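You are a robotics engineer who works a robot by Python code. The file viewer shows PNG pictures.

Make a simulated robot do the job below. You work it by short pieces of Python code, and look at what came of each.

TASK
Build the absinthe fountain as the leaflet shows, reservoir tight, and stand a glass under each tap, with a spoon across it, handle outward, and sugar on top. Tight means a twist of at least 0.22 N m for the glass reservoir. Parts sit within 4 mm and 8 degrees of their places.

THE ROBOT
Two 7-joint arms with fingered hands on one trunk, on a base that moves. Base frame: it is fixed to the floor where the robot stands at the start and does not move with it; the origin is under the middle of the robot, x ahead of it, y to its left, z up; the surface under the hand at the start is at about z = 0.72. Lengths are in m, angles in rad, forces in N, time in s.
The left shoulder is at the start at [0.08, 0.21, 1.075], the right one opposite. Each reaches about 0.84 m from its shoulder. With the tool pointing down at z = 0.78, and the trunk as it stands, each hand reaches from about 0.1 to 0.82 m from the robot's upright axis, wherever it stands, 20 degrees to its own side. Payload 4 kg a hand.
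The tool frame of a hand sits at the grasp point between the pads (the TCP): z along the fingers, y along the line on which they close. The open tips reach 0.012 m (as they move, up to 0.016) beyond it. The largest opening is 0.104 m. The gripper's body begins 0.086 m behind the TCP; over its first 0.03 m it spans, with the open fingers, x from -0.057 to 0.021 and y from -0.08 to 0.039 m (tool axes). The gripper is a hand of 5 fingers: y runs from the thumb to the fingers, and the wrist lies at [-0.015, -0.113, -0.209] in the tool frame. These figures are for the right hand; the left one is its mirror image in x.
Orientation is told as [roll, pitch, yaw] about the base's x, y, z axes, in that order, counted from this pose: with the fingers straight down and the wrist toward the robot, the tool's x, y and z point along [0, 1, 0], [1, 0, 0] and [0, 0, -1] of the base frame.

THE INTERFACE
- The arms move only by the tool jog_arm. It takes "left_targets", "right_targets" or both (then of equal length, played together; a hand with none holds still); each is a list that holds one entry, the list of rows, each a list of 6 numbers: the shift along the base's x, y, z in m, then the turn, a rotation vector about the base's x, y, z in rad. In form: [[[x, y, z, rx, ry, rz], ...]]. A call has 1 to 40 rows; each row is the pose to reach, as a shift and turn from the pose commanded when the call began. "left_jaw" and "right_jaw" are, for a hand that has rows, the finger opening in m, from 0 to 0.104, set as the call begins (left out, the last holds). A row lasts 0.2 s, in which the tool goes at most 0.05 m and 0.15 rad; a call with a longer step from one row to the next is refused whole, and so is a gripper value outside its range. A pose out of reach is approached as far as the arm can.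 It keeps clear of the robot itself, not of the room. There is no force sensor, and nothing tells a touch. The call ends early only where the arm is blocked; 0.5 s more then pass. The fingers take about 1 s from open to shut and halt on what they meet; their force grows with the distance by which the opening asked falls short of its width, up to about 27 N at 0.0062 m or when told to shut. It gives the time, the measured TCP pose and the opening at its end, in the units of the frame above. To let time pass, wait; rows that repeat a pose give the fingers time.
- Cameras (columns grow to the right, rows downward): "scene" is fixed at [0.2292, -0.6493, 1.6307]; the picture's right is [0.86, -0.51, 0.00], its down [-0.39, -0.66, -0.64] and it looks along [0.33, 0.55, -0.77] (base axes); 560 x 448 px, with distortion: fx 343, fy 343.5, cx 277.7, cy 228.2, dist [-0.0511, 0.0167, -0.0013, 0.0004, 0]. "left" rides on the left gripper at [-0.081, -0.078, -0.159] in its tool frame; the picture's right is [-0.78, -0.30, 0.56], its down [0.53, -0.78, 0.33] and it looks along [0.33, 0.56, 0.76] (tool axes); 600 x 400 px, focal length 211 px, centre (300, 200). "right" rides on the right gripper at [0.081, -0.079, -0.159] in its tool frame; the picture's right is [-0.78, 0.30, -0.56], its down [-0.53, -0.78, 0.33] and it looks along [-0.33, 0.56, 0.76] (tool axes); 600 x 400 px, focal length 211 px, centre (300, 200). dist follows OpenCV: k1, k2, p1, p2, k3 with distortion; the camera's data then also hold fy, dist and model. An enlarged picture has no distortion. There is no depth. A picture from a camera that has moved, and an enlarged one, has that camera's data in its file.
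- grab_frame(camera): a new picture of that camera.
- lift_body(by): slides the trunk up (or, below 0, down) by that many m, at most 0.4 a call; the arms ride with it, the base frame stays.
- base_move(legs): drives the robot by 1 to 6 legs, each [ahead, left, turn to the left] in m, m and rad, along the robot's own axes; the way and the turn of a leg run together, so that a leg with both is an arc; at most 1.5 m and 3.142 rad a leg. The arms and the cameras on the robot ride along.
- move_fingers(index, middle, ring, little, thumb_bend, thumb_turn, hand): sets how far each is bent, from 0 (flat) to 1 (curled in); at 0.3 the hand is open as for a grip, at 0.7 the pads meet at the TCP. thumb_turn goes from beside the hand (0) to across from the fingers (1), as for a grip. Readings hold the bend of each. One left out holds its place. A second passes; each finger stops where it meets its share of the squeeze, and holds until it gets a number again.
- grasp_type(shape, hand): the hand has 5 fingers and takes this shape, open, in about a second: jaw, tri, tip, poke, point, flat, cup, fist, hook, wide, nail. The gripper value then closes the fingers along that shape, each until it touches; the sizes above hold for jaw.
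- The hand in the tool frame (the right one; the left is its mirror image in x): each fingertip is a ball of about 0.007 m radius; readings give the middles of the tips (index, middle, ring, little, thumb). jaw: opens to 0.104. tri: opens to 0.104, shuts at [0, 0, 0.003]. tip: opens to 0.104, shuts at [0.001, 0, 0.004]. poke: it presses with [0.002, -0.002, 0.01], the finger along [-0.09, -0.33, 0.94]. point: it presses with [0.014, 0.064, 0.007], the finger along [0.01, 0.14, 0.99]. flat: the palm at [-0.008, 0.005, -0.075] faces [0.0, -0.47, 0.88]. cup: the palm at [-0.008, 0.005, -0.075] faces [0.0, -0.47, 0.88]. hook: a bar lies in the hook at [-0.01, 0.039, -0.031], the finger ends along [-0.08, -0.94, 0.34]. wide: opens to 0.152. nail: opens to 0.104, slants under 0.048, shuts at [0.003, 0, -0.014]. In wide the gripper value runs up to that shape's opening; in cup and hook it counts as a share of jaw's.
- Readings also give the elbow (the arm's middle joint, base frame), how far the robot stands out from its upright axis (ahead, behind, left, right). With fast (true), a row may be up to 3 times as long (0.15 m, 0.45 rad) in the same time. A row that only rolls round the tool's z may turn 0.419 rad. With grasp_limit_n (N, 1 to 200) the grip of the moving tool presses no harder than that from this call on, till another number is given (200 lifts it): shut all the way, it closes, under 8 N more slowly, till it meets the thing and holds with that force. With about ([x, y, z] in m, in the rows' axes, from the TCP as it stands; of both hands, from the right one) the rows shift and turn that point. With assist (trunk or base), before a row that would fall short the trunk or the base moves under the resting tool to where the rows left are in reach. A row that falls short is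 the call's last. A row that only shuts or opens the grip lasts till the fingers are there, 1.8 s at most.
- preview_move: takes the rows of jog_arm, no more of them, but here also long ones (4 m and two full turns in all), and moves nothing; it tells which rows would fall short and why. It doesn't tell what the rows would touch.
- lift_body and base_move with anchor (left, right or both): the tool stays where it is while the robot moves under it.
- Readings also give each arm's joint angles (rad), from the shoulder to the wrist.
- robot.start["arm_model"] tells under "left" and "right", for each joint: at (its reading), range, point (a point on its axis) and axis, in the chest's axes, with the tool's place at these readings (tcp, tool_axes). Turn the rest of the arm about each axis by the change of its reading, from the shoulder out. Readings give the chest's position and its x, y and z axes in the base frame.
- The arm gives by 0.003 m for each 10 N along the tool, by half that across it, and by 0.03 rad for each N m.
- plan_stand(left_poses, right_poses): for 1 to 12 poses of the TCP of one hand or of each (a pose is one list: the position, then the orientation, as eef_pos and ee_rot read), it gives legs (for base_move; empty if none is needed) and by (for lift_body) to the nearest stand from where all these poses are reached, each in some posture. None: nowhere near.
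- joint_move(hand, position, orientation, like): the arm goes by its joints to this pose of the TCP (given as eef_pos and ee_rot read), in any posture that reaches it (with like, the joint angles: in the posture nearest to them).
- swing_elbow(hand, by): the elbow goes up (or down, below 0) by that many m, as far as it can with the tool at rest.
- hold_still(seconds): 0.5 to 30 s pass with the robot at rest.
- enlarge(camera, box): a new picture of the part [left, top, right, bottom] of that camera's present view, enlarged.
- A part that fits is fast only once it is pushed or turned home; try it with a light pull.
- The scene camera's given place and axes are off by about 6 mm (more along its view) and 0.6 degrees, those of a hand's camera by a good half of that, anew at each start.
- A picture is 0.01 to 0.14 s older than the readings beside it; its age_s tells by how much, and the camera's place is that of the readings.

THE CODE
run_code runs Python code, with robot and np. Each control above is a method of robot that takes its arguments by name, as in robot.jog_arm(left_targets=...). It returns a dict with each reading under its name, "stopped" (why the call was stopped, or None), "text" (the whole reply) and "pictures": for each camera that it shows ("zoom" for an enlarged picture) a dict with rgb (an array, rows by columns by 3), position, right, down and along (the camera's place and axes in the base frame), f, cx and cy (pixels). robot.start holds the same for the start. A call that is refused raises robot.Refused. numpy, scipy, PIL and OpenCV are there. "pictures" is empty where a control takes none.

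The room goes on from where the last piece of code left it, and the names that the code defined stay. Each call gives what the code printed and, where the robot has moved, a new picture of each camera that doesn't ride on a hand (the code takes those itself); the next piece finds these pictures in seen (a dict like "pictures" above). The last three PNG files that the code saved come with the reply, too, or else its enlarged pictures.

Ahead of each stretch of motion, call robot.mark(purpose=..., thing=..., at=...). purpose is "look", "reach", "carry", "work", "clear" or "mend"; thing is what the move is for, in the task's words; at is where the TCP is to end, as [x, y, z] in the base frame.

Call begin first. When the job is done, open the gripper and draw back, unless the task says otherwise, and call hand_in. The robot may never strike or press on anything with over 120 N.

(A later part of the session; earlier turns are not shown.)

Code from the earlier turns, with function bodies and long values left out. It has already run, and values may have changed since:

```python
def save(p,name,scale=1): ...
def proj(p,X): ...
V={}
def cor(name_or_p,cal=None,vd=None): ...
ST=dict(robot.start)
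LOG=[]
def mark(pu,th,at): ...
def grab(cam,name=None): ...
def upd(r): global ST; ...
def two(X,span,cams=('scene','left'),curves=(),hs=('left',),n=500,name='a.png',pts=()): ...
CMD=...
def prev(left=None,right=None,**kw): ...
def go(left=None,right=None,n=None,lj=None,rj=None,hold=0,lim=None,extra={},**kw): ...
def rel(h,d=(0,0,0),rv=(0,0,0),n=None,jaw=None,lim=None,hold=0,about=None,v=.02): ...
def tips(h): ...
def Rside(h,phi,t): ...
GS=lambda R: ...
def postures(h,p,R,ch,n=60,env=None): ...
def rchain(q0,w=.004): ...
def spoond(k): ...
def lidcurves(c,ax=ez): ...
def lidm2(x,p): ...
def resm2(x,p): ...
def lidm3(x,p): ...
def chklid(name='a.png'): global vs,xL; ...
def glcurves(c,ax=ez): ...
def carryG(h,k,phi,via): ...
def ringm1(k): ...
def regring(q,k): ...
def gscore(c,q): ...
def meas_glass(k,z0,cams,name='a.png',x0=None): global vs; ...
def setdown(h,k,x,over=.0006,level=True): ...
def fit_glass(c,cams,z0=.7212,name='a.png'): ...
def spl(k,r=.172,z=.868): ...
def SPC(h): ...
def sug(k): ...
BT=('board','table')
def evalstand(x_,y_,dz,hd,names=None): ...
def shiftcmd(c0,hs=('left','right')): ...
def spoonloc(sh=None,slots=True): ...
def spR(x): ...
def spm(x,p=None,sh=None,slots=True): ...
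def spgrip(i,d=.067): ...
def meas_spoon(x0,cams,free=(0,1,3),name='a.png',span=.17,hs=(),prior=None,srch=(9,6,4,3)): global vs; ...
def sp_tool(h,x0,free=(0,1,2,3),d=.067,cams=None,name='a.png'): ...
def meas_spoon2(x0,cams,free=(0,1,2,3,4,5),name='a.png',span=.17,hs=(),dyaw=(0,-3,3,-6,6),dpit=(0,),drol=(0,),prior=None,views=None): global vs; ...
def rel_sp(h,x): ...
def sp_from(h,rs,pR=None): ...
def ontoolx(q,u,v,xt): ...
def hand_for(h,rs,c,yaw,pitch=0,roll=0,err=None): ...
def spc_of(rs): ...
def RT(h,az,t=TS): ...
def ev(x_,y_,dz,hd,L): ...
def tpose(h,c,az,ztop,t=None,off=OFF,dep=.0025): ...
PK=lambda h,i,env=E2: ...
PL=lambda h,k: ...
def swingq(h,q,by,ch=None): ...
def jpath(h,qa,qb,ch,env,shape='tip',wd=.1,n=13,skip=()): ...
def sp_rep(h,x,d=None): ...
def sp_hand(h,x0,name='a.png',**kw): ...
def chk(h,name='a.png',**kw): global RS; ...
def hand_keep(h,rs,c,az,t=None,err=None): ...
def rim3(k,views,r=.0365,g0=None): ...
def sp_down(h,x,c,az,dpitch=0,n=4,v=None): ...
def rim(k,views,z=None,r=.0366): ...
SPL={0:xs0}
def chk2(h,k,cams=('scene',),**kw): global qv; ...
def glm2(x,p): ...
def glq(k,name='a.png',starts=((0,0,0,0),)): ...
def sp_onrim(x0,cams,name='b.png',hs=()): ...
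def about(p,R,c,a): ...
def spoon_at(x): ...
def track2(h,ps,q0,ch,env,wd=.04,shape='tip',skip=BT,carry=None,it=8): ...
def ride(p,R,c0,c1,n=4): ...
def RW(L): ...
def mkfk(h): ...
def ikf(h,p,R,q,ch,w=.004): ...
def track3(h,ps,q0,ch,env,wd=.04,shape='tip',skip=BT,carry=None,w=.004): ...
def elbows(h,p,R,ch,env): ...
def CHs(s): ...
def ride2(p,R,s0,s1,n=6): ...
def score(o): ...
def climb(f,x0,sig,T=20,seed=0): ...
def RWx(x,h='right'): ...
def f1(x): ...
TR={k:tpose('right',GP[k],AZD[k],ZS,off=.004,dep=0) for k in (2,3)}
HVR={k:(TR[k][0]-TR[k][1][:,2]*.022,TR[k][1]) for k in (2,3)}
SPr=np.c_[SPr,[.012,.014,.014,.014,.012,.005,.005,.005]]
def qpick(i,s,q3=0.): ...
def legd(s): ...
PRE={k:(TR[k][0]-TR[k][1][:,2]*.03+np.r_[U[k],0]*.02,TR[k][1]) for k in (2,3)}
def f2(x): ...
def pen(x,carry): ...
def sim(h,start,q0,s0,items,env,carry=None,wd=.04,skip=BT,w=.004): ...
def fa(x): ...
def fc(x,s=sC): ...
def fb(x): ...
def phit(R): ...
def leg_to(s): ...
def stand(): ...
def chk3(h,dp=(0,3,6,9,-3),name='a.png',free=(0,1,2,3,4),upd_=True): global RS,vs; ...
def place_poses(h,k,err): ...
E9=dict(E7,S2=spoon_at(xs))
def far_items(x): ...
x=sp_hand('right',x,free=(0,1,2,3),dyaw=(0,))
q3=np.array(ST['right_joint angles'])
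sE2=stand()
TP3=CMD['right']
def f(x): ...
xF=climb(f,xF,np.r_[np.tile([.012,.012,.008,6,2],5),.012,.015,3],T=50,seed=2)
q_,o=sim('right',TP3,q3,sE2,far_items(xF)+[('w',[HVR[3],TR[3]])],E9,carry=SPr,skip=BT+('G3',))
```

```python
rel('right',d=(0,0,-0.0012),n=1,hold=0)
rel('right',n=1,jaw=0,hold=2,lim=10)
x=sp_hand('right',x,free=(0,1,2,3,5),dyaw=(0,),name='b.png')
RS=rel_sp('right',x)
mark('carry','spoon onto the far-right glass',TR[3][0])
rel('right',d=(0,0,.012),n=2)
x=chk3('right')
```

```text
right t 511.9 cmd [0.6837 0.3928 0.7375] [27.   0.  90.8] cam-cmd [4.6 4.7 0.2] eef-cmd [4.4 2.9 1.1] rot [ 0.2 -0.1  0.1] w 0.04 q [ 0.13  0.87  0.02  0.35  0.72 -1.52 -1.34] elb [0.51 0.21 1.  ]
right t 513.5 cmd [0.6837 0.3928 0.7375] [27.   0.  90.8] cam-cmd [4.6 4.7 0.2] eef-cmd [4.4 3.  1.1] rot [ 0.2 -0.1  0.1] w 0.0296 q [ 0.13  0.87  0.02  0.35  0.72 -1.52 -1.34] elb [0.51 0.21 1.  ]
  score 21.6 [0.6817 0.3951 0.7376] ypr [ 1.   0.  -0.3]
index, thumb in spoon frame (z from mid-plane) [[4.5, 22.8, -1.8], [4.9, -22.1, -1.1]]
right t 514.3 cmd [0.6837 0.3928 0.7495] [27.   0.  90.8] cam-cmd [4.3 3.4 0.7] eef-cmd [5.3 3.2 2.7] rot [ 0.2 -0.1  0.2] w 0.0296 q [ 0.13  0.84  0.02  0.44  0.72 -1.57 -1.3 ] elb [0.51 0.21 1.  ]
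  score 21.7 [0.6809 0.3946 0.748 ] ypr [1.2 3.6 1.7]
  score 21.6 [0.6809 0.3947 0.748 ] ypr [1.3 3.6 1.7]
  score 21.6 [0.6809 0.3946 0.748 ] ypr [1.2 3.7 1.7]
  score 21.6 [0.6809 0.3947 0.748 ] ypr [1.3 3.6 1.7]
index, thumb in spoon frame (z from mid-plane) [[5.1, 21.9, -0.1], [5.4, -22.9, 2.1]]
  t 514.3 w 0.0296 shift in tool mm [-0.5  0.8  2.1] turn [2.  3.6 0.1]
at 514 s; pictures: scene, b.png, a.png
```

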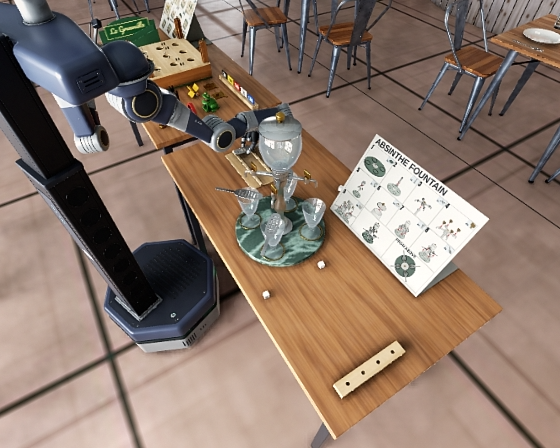

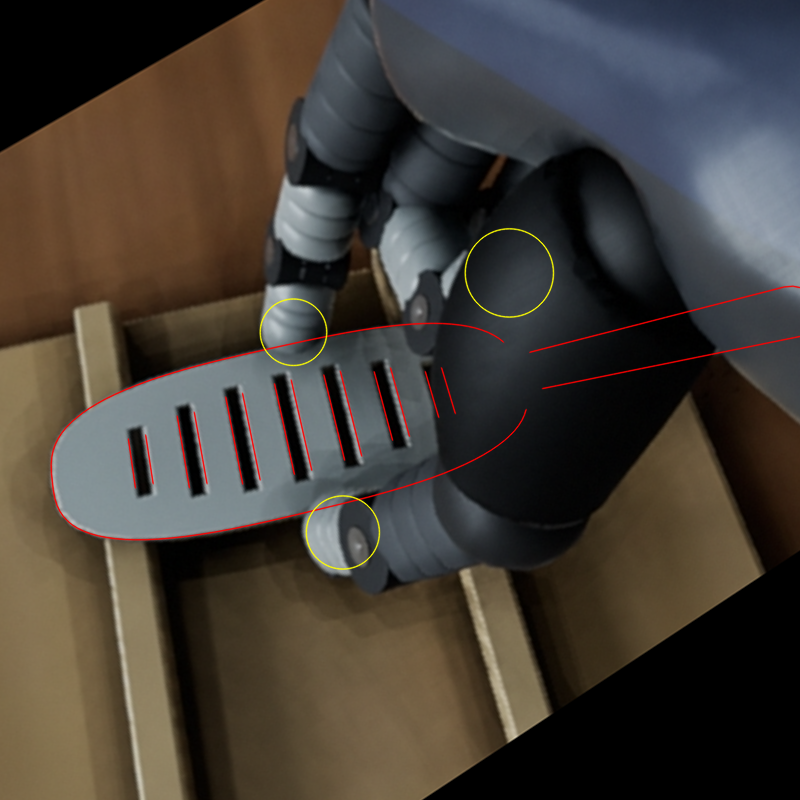

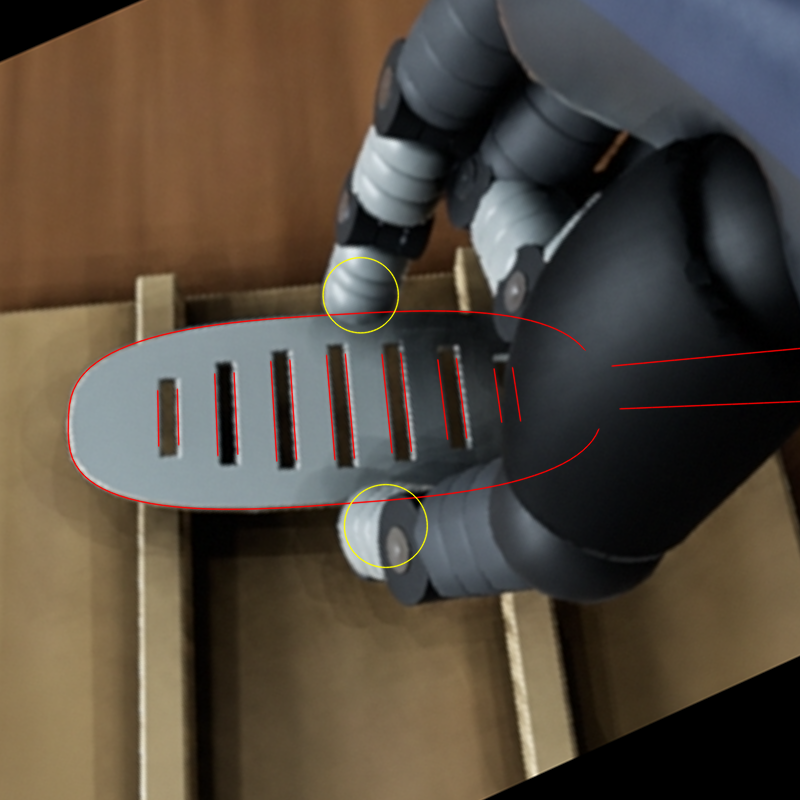

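```python
WF=RWx(xF[:25])
go(right=WF[:2],vl=.046,va=.14)
x=chk3('right')
sF=(xF[25],xF[26],.14,xF[27])
q_,o=sim('right',CMD['right'],ST['right_joint angles'],stand(),[('b',sF),('w',WF[2:]+[PRE[3]])],E9,carry=SPr,skip=BT+('G3',));print(o)
```

```text
right t 516.7 cmd [0.5166 0.4456 0.9288] [19.9  0.  37.2] cam-cmd [4.8 2.1 0.8] eef-cmd [5.1 2.2 1.8] rot [ 0.  -0.1  0.2] w 0.0001 q [-0.28  0.12 -0.05  2.16  0.24 -1.58  0.28] elb [0.32 0.17 0.91]
  score 6.7 [0.517  0.4526 0.9245] ypr [-53.8  -3.8  -0.5]
  score 6.7 [0.5139 0.451  0.9307] ypr [-52.7  -6.9   3.5]
  score 6.4 [0.5135 0.4508 0.9315] ypr [-52.5  -6.6   1.5]
  score 6.4 [0.5158 0.4518 0.9258] ypr [-52.   -2.6   3.5]
index, thumb in spoon frame (z from mid-plane) [[3.8, 7.8, 2.0], [5.9, -7.4, 3.2]]
  t 516.7 w 0.0001 shift in tool mm [-1.   0.9  1.9] turn [-2.1 -0.4 -1.4]
{'err': 0.0, 'arm': (0.097, 'S1', 0), 'hand': (0.034, 'S2', 15), 'torso': 0.03, 'lim': 0.15, 'q': [0.36, 1.14, 0.28, 0.38, 0.52, -1.53, -0.92], 'elb': [[0.16, -0.18, 0.91], [0.19, -0.17, 0.92], [0.42, -0.2, 1.07]], 'n': [8, 27], 'xmin': 0.408, 'ends': [[0.408, 0.075, 0.931], [0.709, -0.123, 0.892]]}
at 517 s; pictures: scene, a.png
```

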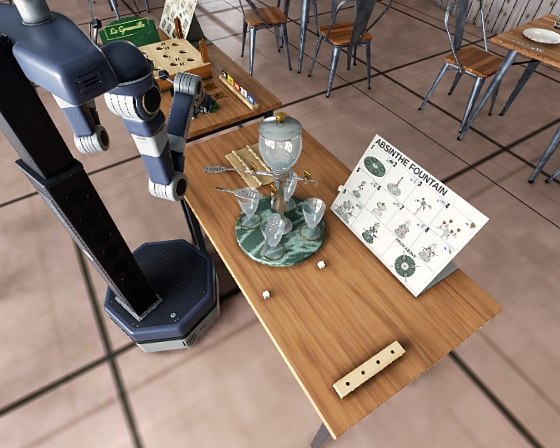

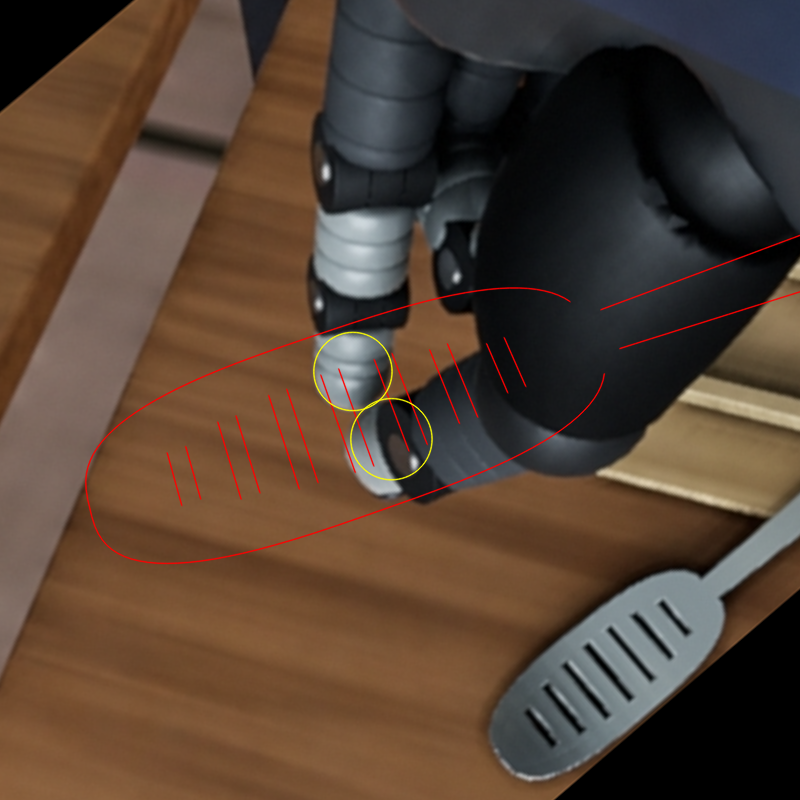

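```python
robot.mark(purpose='mend',thing='spoon that slipped onto the table',at=[0.55,0.38,0.73])
out=two(np.array([0.57,0.37,0.725]),.24,cams=('scene','right'),hs=(),n=800,name='a.png')
```

```text
at 517 s; pictures: a.png
```

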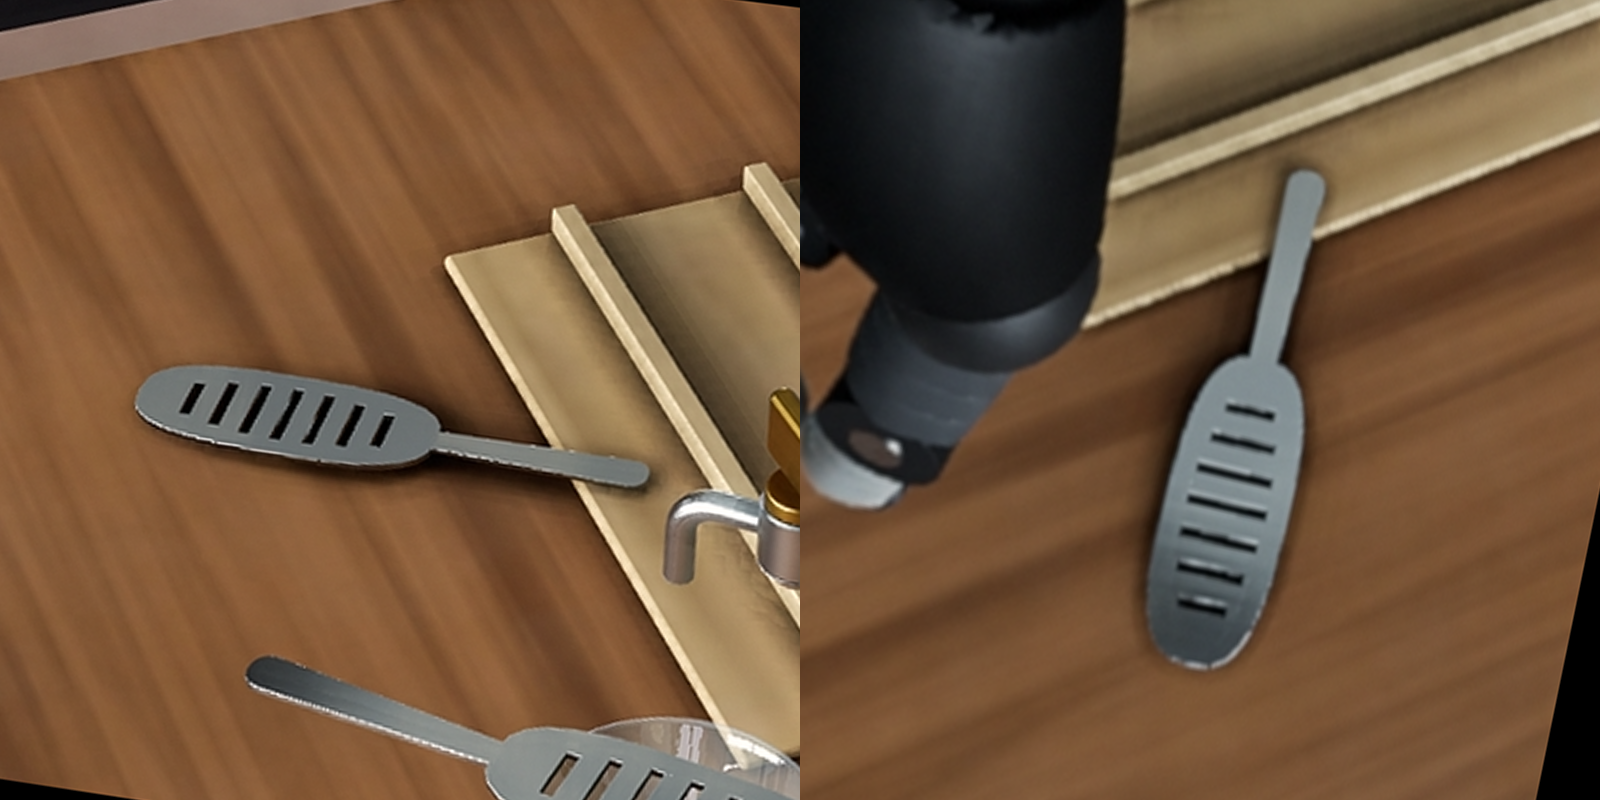

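```python
qs,qr=out[0][1],out[1][1]
def onplane(p,uv,z):
    d=np.array(p['right'])*(uv[0]-p['cx'])/p['f']+np.array(p['down'])*(uv[1]-p['cy'])/p['f']+np.array(p['along']);o=np.array(p['position']);return o+d*(z-o[2])/d[2]
a=onplane(qs,(136,402),.7237);b=onplane(qs,(649,475),.731);print(a,b,np.linalg.norm(a-b))
a2=onplane(qr,(398,668),.7237);b2=onplane(qr,(507,171),.731);print(a2,b2,np.linalg.norm(a2-b2))
u=(b-a)/np.linalg.norm(b-a);xf=np.r_[a+u*.046,np.arctan2(u[1],u[0]),-np.arcsin(u[2]),0]
xf=meas_spoon2(xf,None,views=[qs,qr],free=(0,1,2,3,4),dyaw=(0,))
xf1=meas_spoon2(xf,None,views=[qr],free=(0,1,2,3,4),dyaw=(0,),name='b.png')
```

```text
[0.4951 0.3954 0.7237] [0.6261 0.3075 0.731 ] 0.1579131489234676
[0.4962 0.3999 0.7237] [0.6264 0.3111 0.731 ] 0.15779565318002559
  score 38.8 [0.5361 0.375  0.7243] ypr [-35.6  -2.1   0. ]
  score 38.2 [0.5355 0.3754 0.7282] ypr [-35.6  -0.9   0. ]
at 517 s; pictures: a.png, b.png
```

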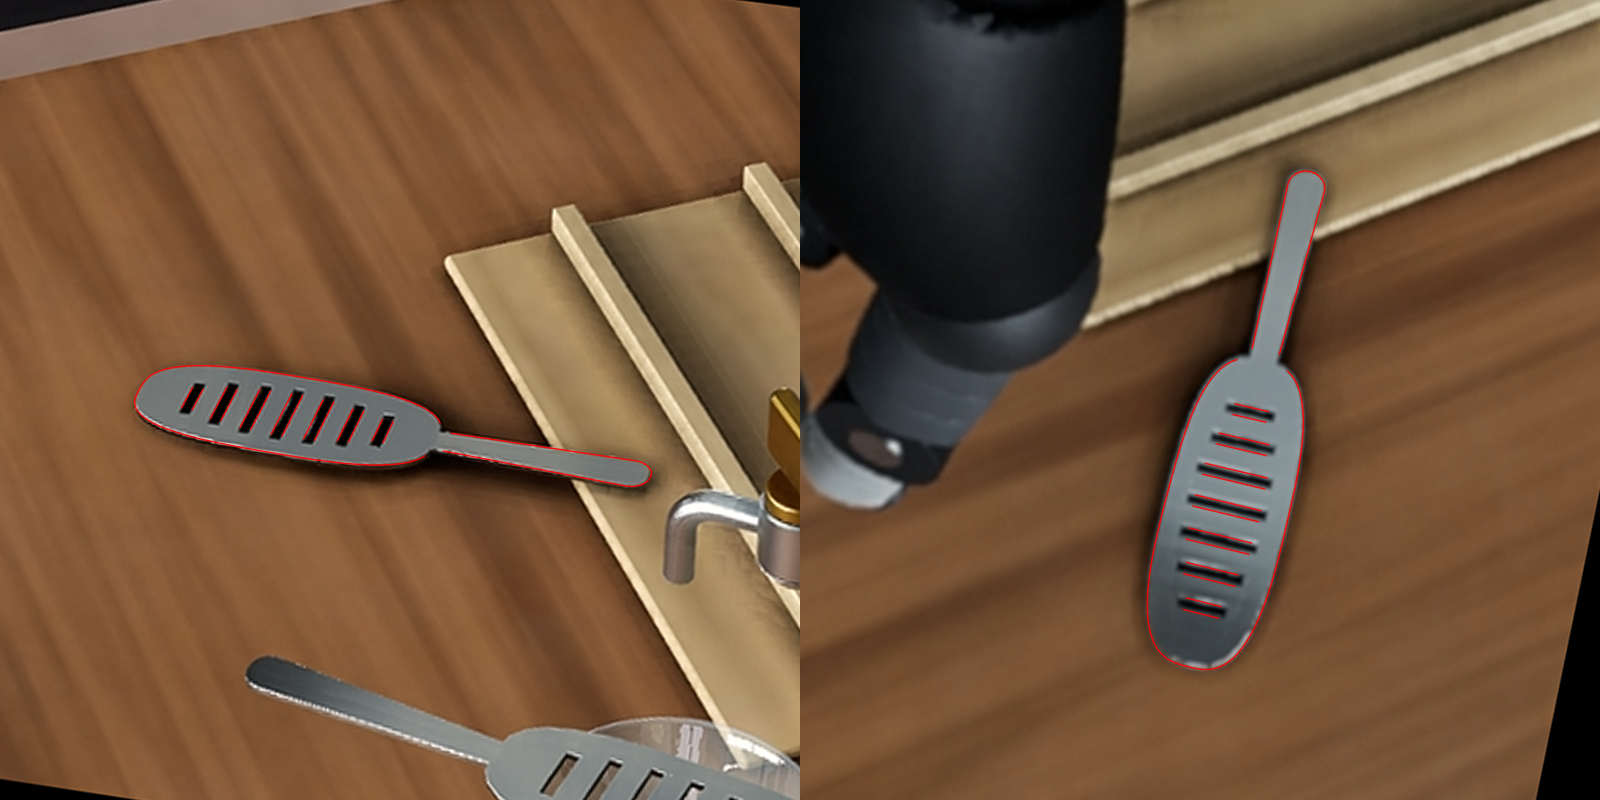

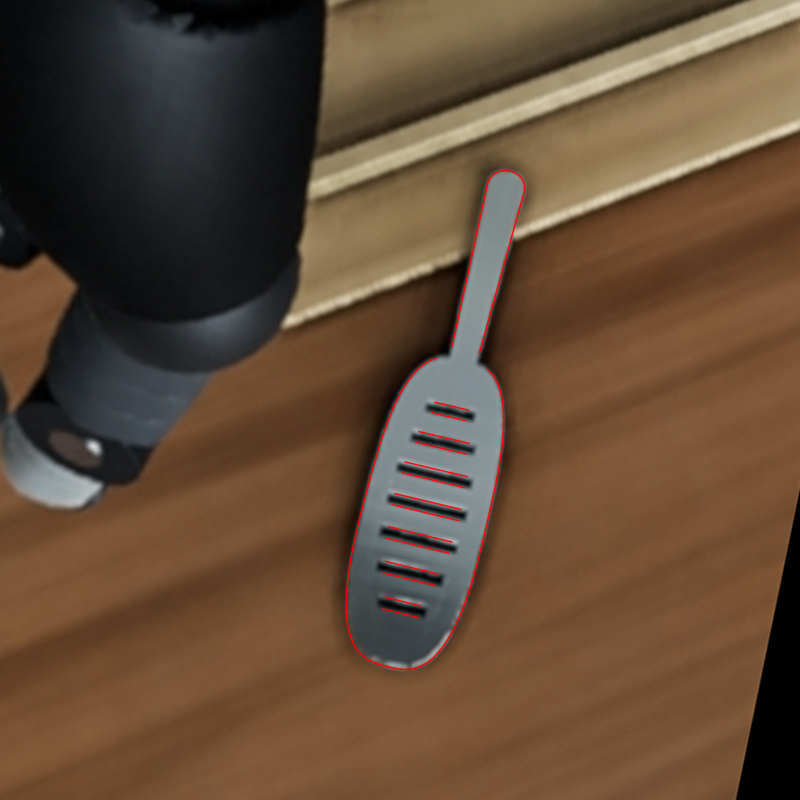

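```python
for h in ('left','right'):
    last=None
    for s in LOG:
        if s.get(h+'_shape')=='nail':
            k=(round(s[h+'_width'],3))
            if k!=last: print(h,s['t'],s[h+'_width'],np.array(s[h+'_fingertips'])[[0,4]].tolist(),s[h+'_bend'],np.round(s[h+'_eef_pos'],3),np.round(s[h+'_ee_rot'],2))
            last=k
for s in LOG[-12:]: print(s['t'],s['right_width'],np.array(s['right_fingertips'])[[0,4]].tolist(),s['right_bend'])
print([k for k in V.keys()])
```

```text
493.1 0.0298 [[-0.0001, 0.0218, 0.0041], [-0.0001, -0.0233, 0.0035]] [0.58, 1.0, 1.0, 1.0, 0.58, 1.0]
495.1 0.0298 [[-0.0001, 0.0218, 0.0041], [-0.0001, -0.0233, 0.0035]] [0.58, 1.0, 1.0, 1.0, 0.58, 1.0]
500.2 0.0292 [[-0.0008, 0.0229, 0.0044], [-0.0008, -0.0229, 0.0036]] [0.57, 1.0, 1.0, 1.0, 0.59, 1.0]
501.2 0.029 [[-0.0008, 0.0229, 0.0044], [0.0003, -0.0234, 0.003]] [0.57, 1.0, 1.0, 1.0, 0.59, 1.0]
502.4 0.036 [[-0.0012, 0.0267, 0.0036], [0.0001, -0.0258, 0.0033]] [0.54, 1.0, 1.0, 1.0, 0.56, 1.0]
508.1 0.0368 [[0.0, 0.0261, 0.0047], [0.0, -0.0268, 0.0024]] [0.54, 0.93, 0.95, 0.96, 0.55, 1.0]
510.1 0.0368 [[0.0, 0.0261, 0.0047], [0.0, -0.0268, 0.0024]] [0.54, 0.93, 0.95, 0.96, 0.55, 1.0]
511.4 0.04 [[-0.0001, 0.0267, 0.0043], [0.0005, -0.0283, 0.0026]] [0.54, 0.93, 0.95, 0.96, 0.54, 1.0]
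511.9 0.04 [[-0.0001, 0.0267, 0.0043], [0.0005, -0.0283, 0.0026]] [0.54, 0.93, 0.95, 0.96, 0.54, 1.0]
513.5 0.0296 [[0.0005, 0.0205, 0.0039], [0.0005, -0.0244, 0.0027]] [0.58, 0.98, 1.0, 1.0, 0.58, 1.0]
514.3 0.0296 [[0.0005, 0.0205, 0.0039], [0.0005, -0.0244, 0.0027]] [0.58, 1.0, 1.0, 1.0, 0.58, 1.0]
516.7 0.0001 [[0.001, 0.0072, 0.0049], [-0.0001, -0.0081, 0.0029]] [0.67, 0.93, 0.95, 0.96, 0.71, 1.0]
['S0', 'L0', 'R0', 'S0a', 'L1', 'R1', 'R2', 'L2', 'S1', 'L3', 'S1b']
at 517 s; pictures: none, as the robot has not moved
```

```python
xf=np.r_[.5355,.374,.7255,np.radians([-35.6,-2.3,0])]
u=spR(xf)[:,0];ERR=np.array([.005,.002,.001])
q=np.array(ST['right_joint angles'])
for t in (90,82):
  for off in (.012,):
    Rn=Rside('right',144.4,t);pg=xf[:3]+u*off
    HN=(pg+[0,0,.035]-ERR,Rn)
    q_,o=sim('right',CMD['right'],q,stand(),[('w',[HN,(pg-[0,0,.005],Rn)])],E9);print(t,o)
Rn=Rside('right',144.4,90);HN=(xf[:3]+u*.012+[0,0,.035]-ERR,Rn)
r=prev(right=[HN,(HN[0]-[0,0,.045],Rn)])
```

```text
90 {'err': 0.0, 'arm': (0.057, 'S1', 7), 'hand': (0.132, 'S1', 7), 'torso': 0.045, 'lim': 0.41, 'q': [-0.23, -0.23, 0.06, 1.75, 0.31, -0.94, -0.5], 'elb': [[0.27, 0.13, 0.92], [0.24, 0.11, 0.92], [0.24, 0.11, 0.93]], 'n': [8], 'xmin': 0.518, 'ends': [[0.545, 0.367, 0.721]]}
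82 {'err': 0.0, 'arm': (0.043, 'S1', 7), 'hand': (0.127, 'S1', 7), 'torso': 0.045, 'lim': 0.41, 'q': [-0.17, -0.18, 0.12, 1.7, 0.49, -1.03, -0.61], 'elb': [[0.27, 0.13, 0.92], [0.25, 0.12, 0.92], [0.24, 0.12, 0.92]], 'n': [8], 'xmin': 0.518, 'ends': [[0.545, 0.367, 0.721]]}
8 rows: every row is in reach
at 517 s; pictures: scene
```

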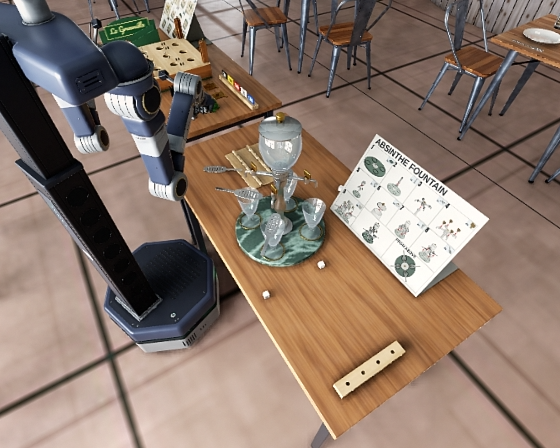

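```python
mark('mend','spoon that slipped onto the table',xf[:3]+u*.012)
upd(robot.grasp_type(shape='nail',hand='right'));print(ST['right_width'],ST['right_fingertips'])
go(right=[HN],rj=.042,hold=1)
print(ST['right_width'],ST['right_fingertips'],ST['right_bend'])
pt=tips('right')[[0,4]].mean(0)
out=two(pt-[0,0,.005],.11,cams=('scene','right','left'),hs=(),n=700,name='a.png')
```

```text
0.0956 [[0.0, 0.0572, 0.0033], [-0.0077, -0.0042, -0.0473], [-0.0257, -0.0066, -0.0554], [-0.0357, -0.008, -0.0629], [0.0, -0.0551, 0.003]]
right t 520.1 cmd [0.5402 0.365  0.76  ] [ 0.   0.  54.4] cam-cmd [6.1 3.2 0. ] eef-cmd [ 5.2  3.9 -0.3] rot [-0.3 -0.2  0.1] w 0.041 q [-0.22 -0.22  0.05  1.87  0.28 -1.06 -0.46] elb [0.24 0.11 0.93]
0.041 [[0.0007, 0.0278, -0.0128], [-0.0091, -0.0039, -0.0471], [-0.0257, -0.0066, -0.0554], [-0.0357, -0.008, -0.0629], [0.0011, -0.0291, -0.015]] [0.64, 0.93, 0.95, 0.96, 0.41, 1.0]
at 520 s; pictures: scene
```

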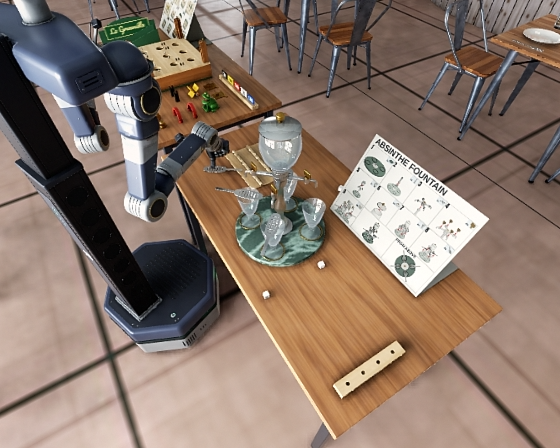

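```python
print(pt,len(out))
out=two(pt-[0,0,.005],.11,cams=('scene','right'),hs=(),n=800,name='n1.png')
p=grab('left');save(p['rgb'],'n2.png');print(proj(cor(p),pt))
```

```text
[0.5447 0.3686 0.7737] 3
[[490.0415 624.1414]]
at 520 s; pictures: n1.png, n2.png
```

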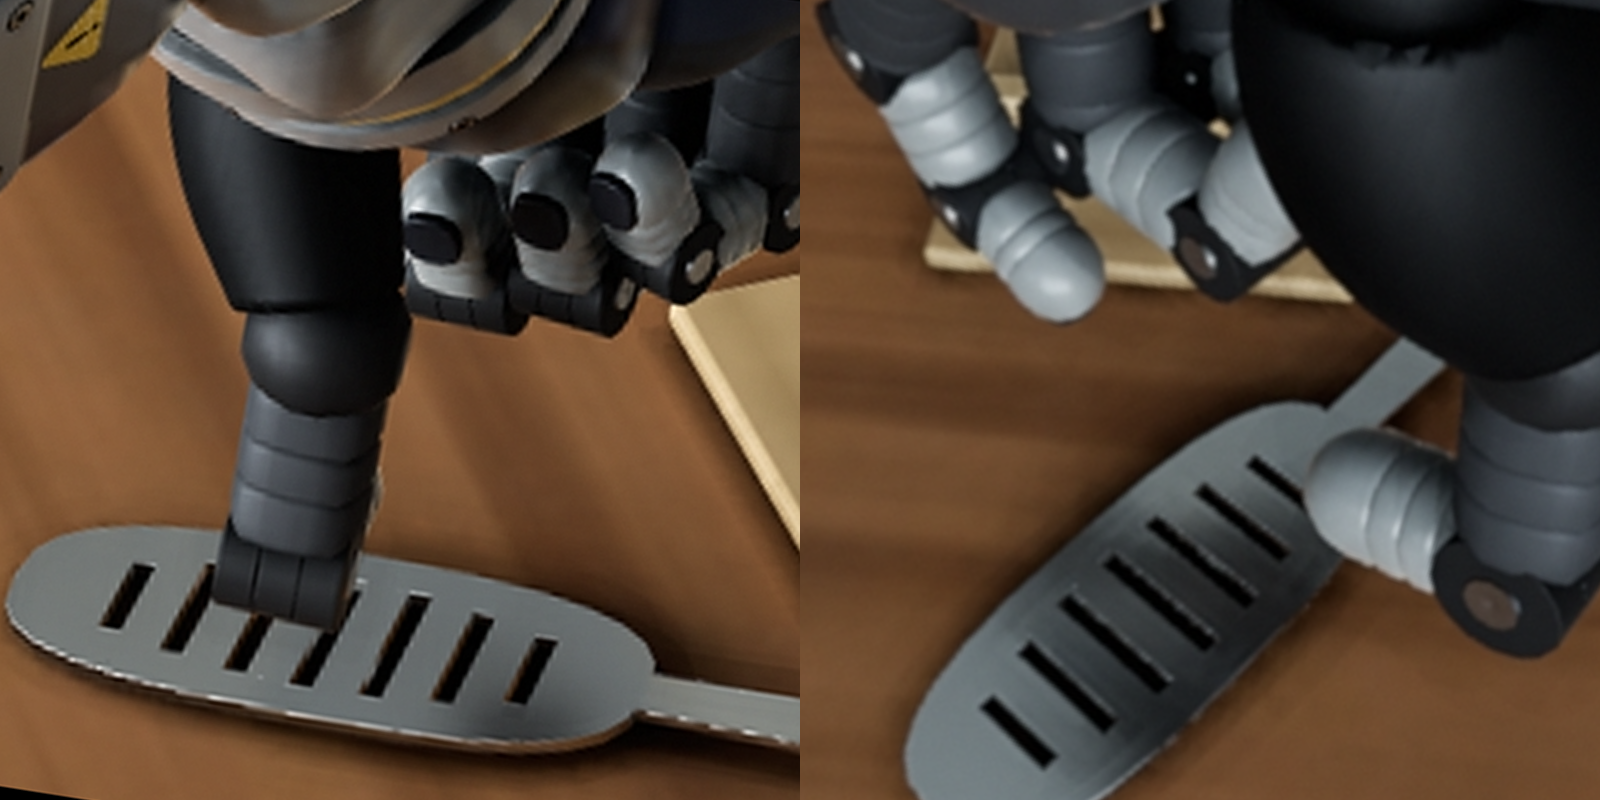

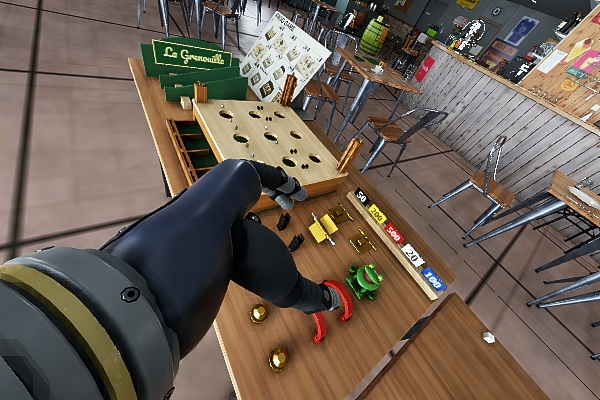

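```python
x=sp_hand('right',xf,free=(0,1,2,3),dyaw=(0,))
L=sp_rep('right',x);m=L.mean(0);Rs=spR(x)
d=Rs[:,0]*(.02-m[0])-Rs[:,1]*m[1];d[2]=-.038;print(d)
```

```text
score 28.0 [0.5368 0.3743 0.7256] ypr [-35.8  -2.3   0. ]
index, thumb in spoon frame (z from mid-plane) [[12.3, 28.4, 48.0], [12.2, -28.5, 50.3]]
index, thumb in spoon frame (z from mid-plane) [[12.3, 28.4, 48.0], [12.2, -28.5, 50.3]]
[ 0.0064 -0.0045 -0.038 ]
at 520 s; pictures: a.png
```

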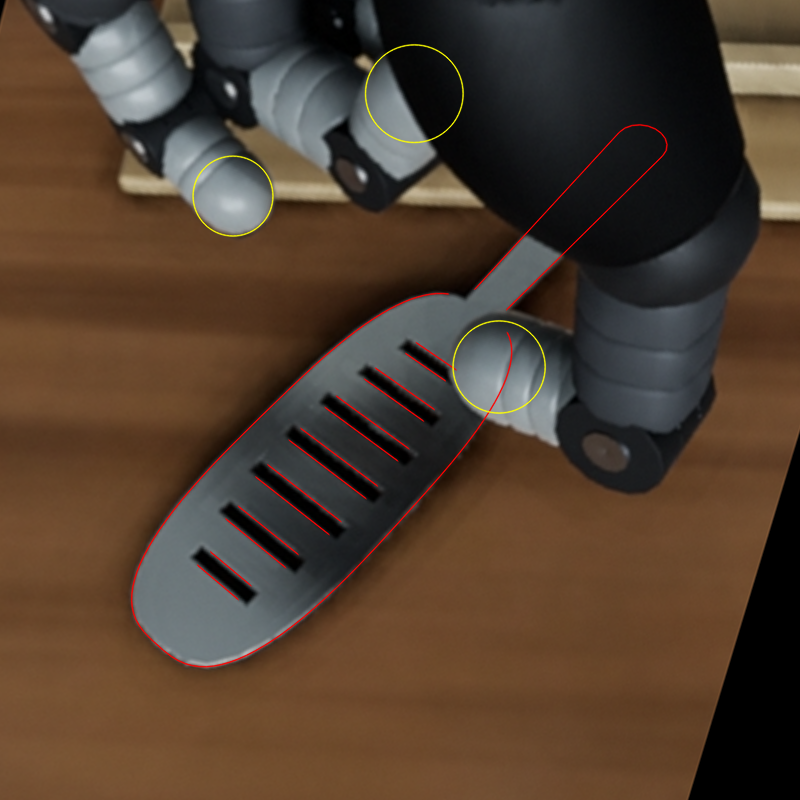

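```python
d=Rs[:,0]*(.009);d[2]=-.041
rel('right',d=d,n=4,hold=1)
x=sp_hand('right',x,free=(0,1,2,3),dyaw=(0,));print(ST['right_fingertips'][0],ST['right_fingertips'][4])
pt=tips('right')[[0,4]].mean(0)
out=two(pt-[0,0,.005],.08,cams=('scene','right'),hs=(),n=800,name='n1.png')
```

```text
right t 521.4 cmd [0.5475 0.3598 0.719 ] [ 0.   0.  54.4] cam-cmd [ 4.6  2.3 -0.8] eef-cmd [4.7 2.2 1.5] rot [-0.4 -0.1  0.1] w 0.0417 q [-0.21 -0.22  0.08  1.74  0.33 -0.94 -0.55] elb [0.24 0.11 0.92]
  score 24.8 [0.5362 0.3742 0.7238] ypr [-35.5  -2.3   0. ]
index, thumb in spoon frame (z from mid-plane) [[19.9, 27.5, 8.0], [19.2, -29.7, 10.0]]
[0.0004, 0.0281, -0.0133] [0.0011, -0.0291, -0.015]
at 521 s; pictures: scene, a.png, n1.png
```

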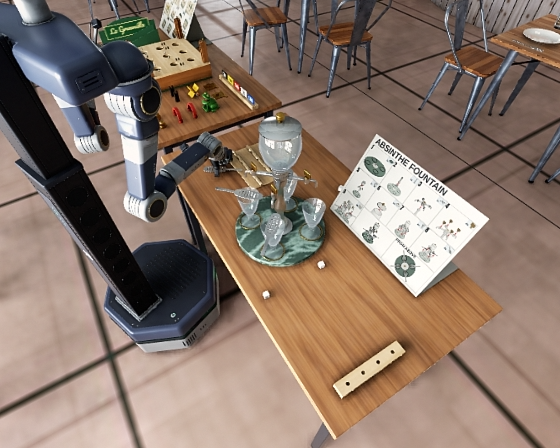

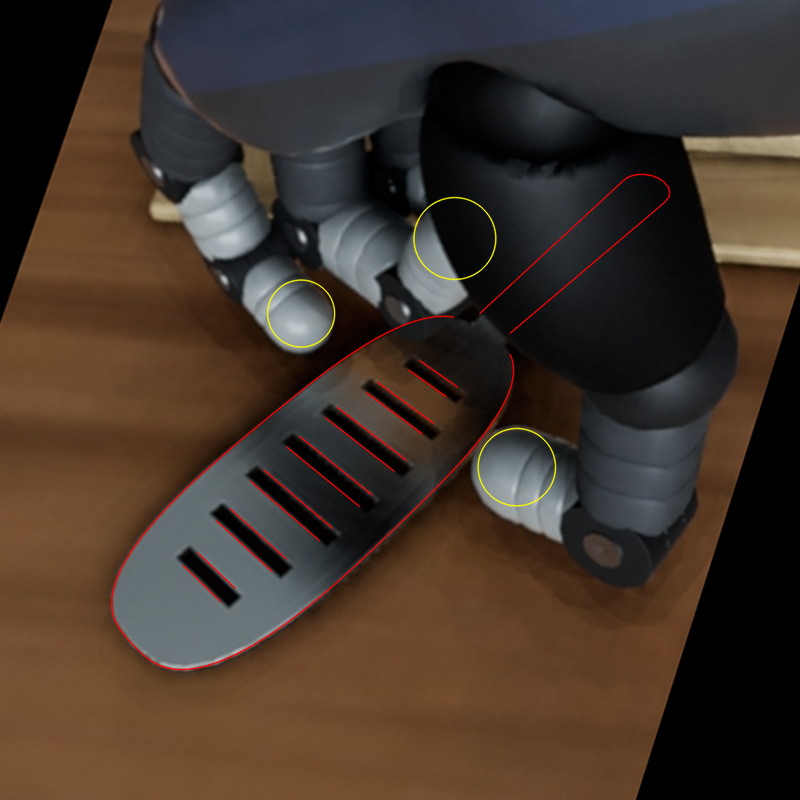

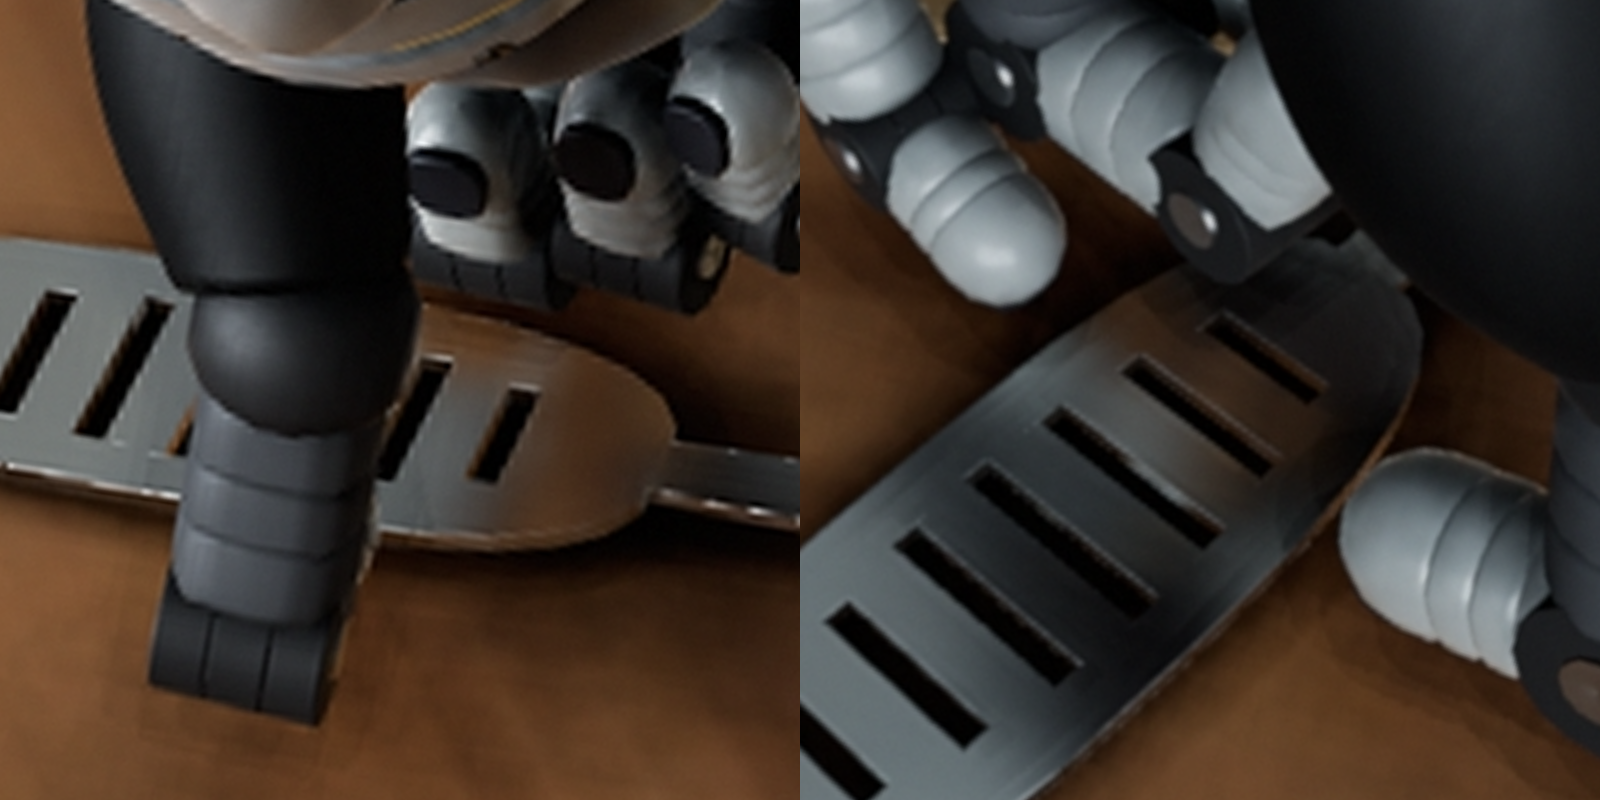

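```python
d=spR(x)[:,1]*.001;d[2]=-.006
rel('right',d=d,n=2,hold=1)
x=sp_hand('right',x,free=(0,1,2,3),dyaw=(0,));print(ST['right_fingertips'][0],ST['right_fingertips'][4],ST['right_bend'])
```

```text
right t 522.1 cmd [0.5481 0.3606 0.713 ] [ 0.   0.  54.4] cam-cmd [5.  5.1 0.4] eef-cmd [5.3 3.7 2.1] rot [-0.2 -0.3  0.2] w 0.0417 q [-0.21 -0.22  0.07  1.72  0.33 -0.92 -0.55] elb [0.23 0.11 0.93]
  score 25.8 [0.5368 0.3762 0.7242] ypr [-35.6  -2.3   0. ]
index, thumb in spoon frame (z from mid-plane) [[18.9, 29.1, 3.0], [18.4, -28.1, 4.7]]
[0.0004, 0.0281, -0.0133] [0.0011, -0.0291, -0.015] [0.64, 0.93, 0.95, 0.96, 0.41, 1.0]
at 522 s; pictures: scene, a.png
```

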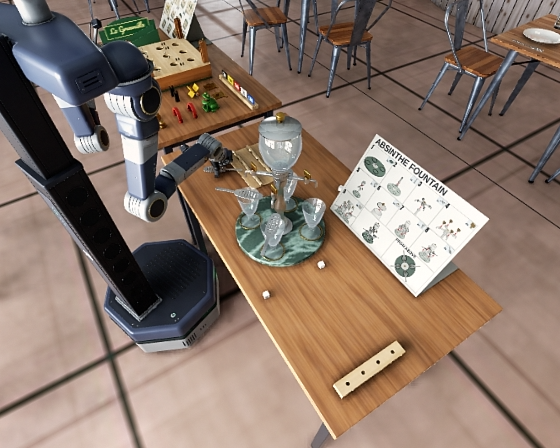

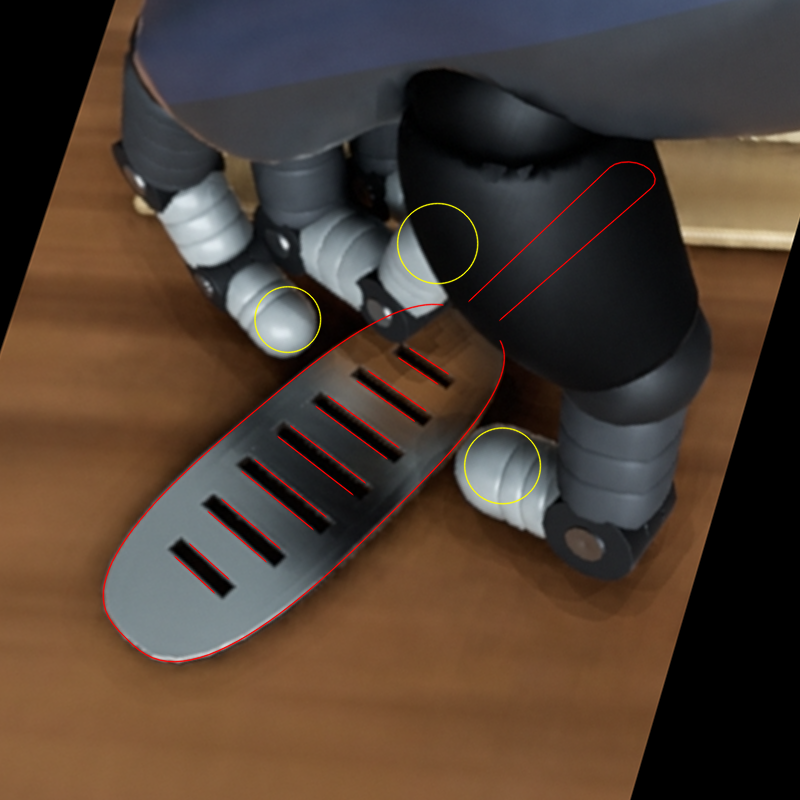

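```python
rel('right',d=(0,0,-.002),n=1,hold=0)
print(ST['right_fingertips'][0],ST['right_fingertips'][4],ST['right_bend'])
x=sp_hand('right',x,free=(0,1,2,3),dyaw=(0,),name='b.png')
```

```text
right t 522.5 cmd [0.5481 0.3606 0.711 ] [ 0.   0.  54.4] cam-cmd [5.2 5.2 2. ] eef-cmd [5.4 3.8 3.7] rot [-0.2 -0.3  0.2] w 0.0417 q [-0.21 -0.22  0.07  1.72  0.34 -0.92 -0.55] elb [0.23 0.11 0.93]
[0.0004, 0.0281, -0.0133] [0.0011, -0.0291, -0.015] [0.64, 0.93, 0.95, 0.96, 0.41, 1.0]
  score 25.1 [0.5369 0.3762 0.7242] ypr [-35.5  -2.3   0. ]
index, thumb in spoon frame (z from mid-plane) [[18.9, 29.2, 2.6], [18.4, -28.0, 4.3]]
at 522 s; pictures: scene, b.png
```

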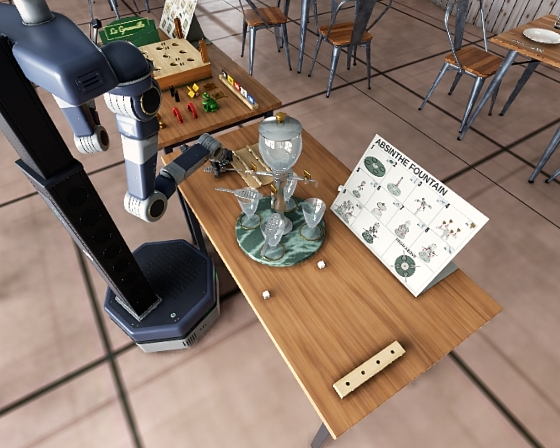

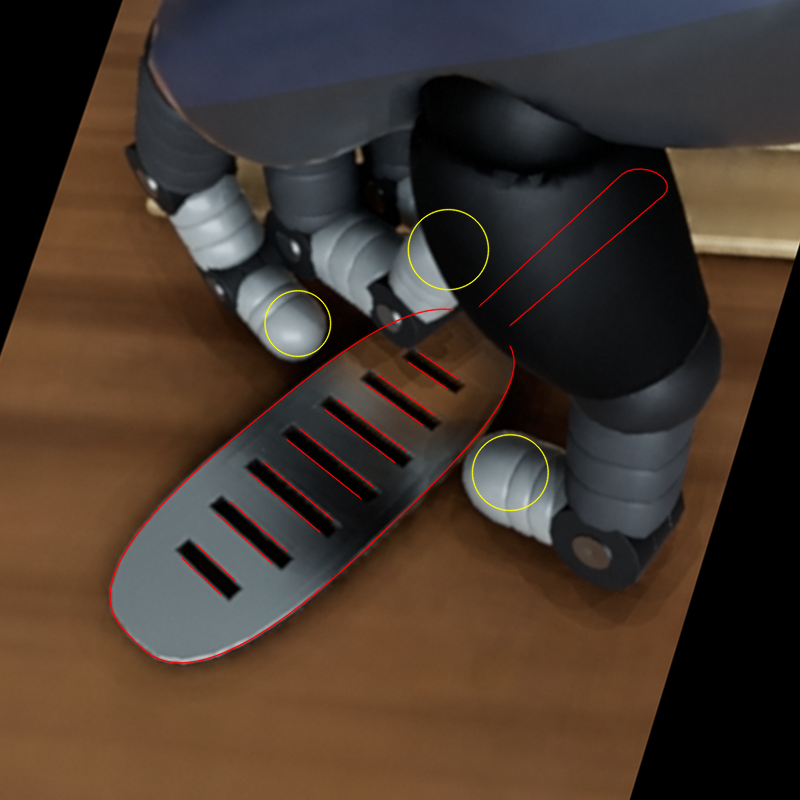

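```python
rel('right',n=1,jaw=0,hold=1,lim=5)
print(ST['right_fingertips'][0],ST['right_fingertips'][4],ST['right_bend'])
x=sp_hand('right',x,free=(0,1,2,3,4,5),dyaw=(0,),name='b.png');RS=rel_sp('right',x)
pt=tips('right')[[0,4]].mean(0)
out=two(pt-[0,0,.005],.08,cams=('scene','right'),hs=(),n=800,name='n1.png')
```

```text
right t 524.0 cmd [0.5481 0.3606 0.711 ] [ 0.   0.  54.4] cam-cmd [5.  2.5 2.8] eef-cmd [4.1 2.5 1.9] rot [-0.3 -0.2  0.1] w 0.03 q [-0.21 -0.22  0.08  1.72  0.34 -0.92 -0.55] elb [0.24 0.11 0.93]
[0.002, 0.0209, -0.0138] [0.0022, -0.0244, -0.0151] [0.71, 0.97, 0.99, 1.0, 0.5, 1.0]
  score 23.9 [0.5359 0.374  0.7245] ypr [-35.   -2.8   1.1]
index, thumb in spoon frame (z from mid-plane) [[18.5, 21.9, 3.0], [18.0, -23.4, 5.2]]
at 524 s; pictures: scene, b.png, n1.png
```

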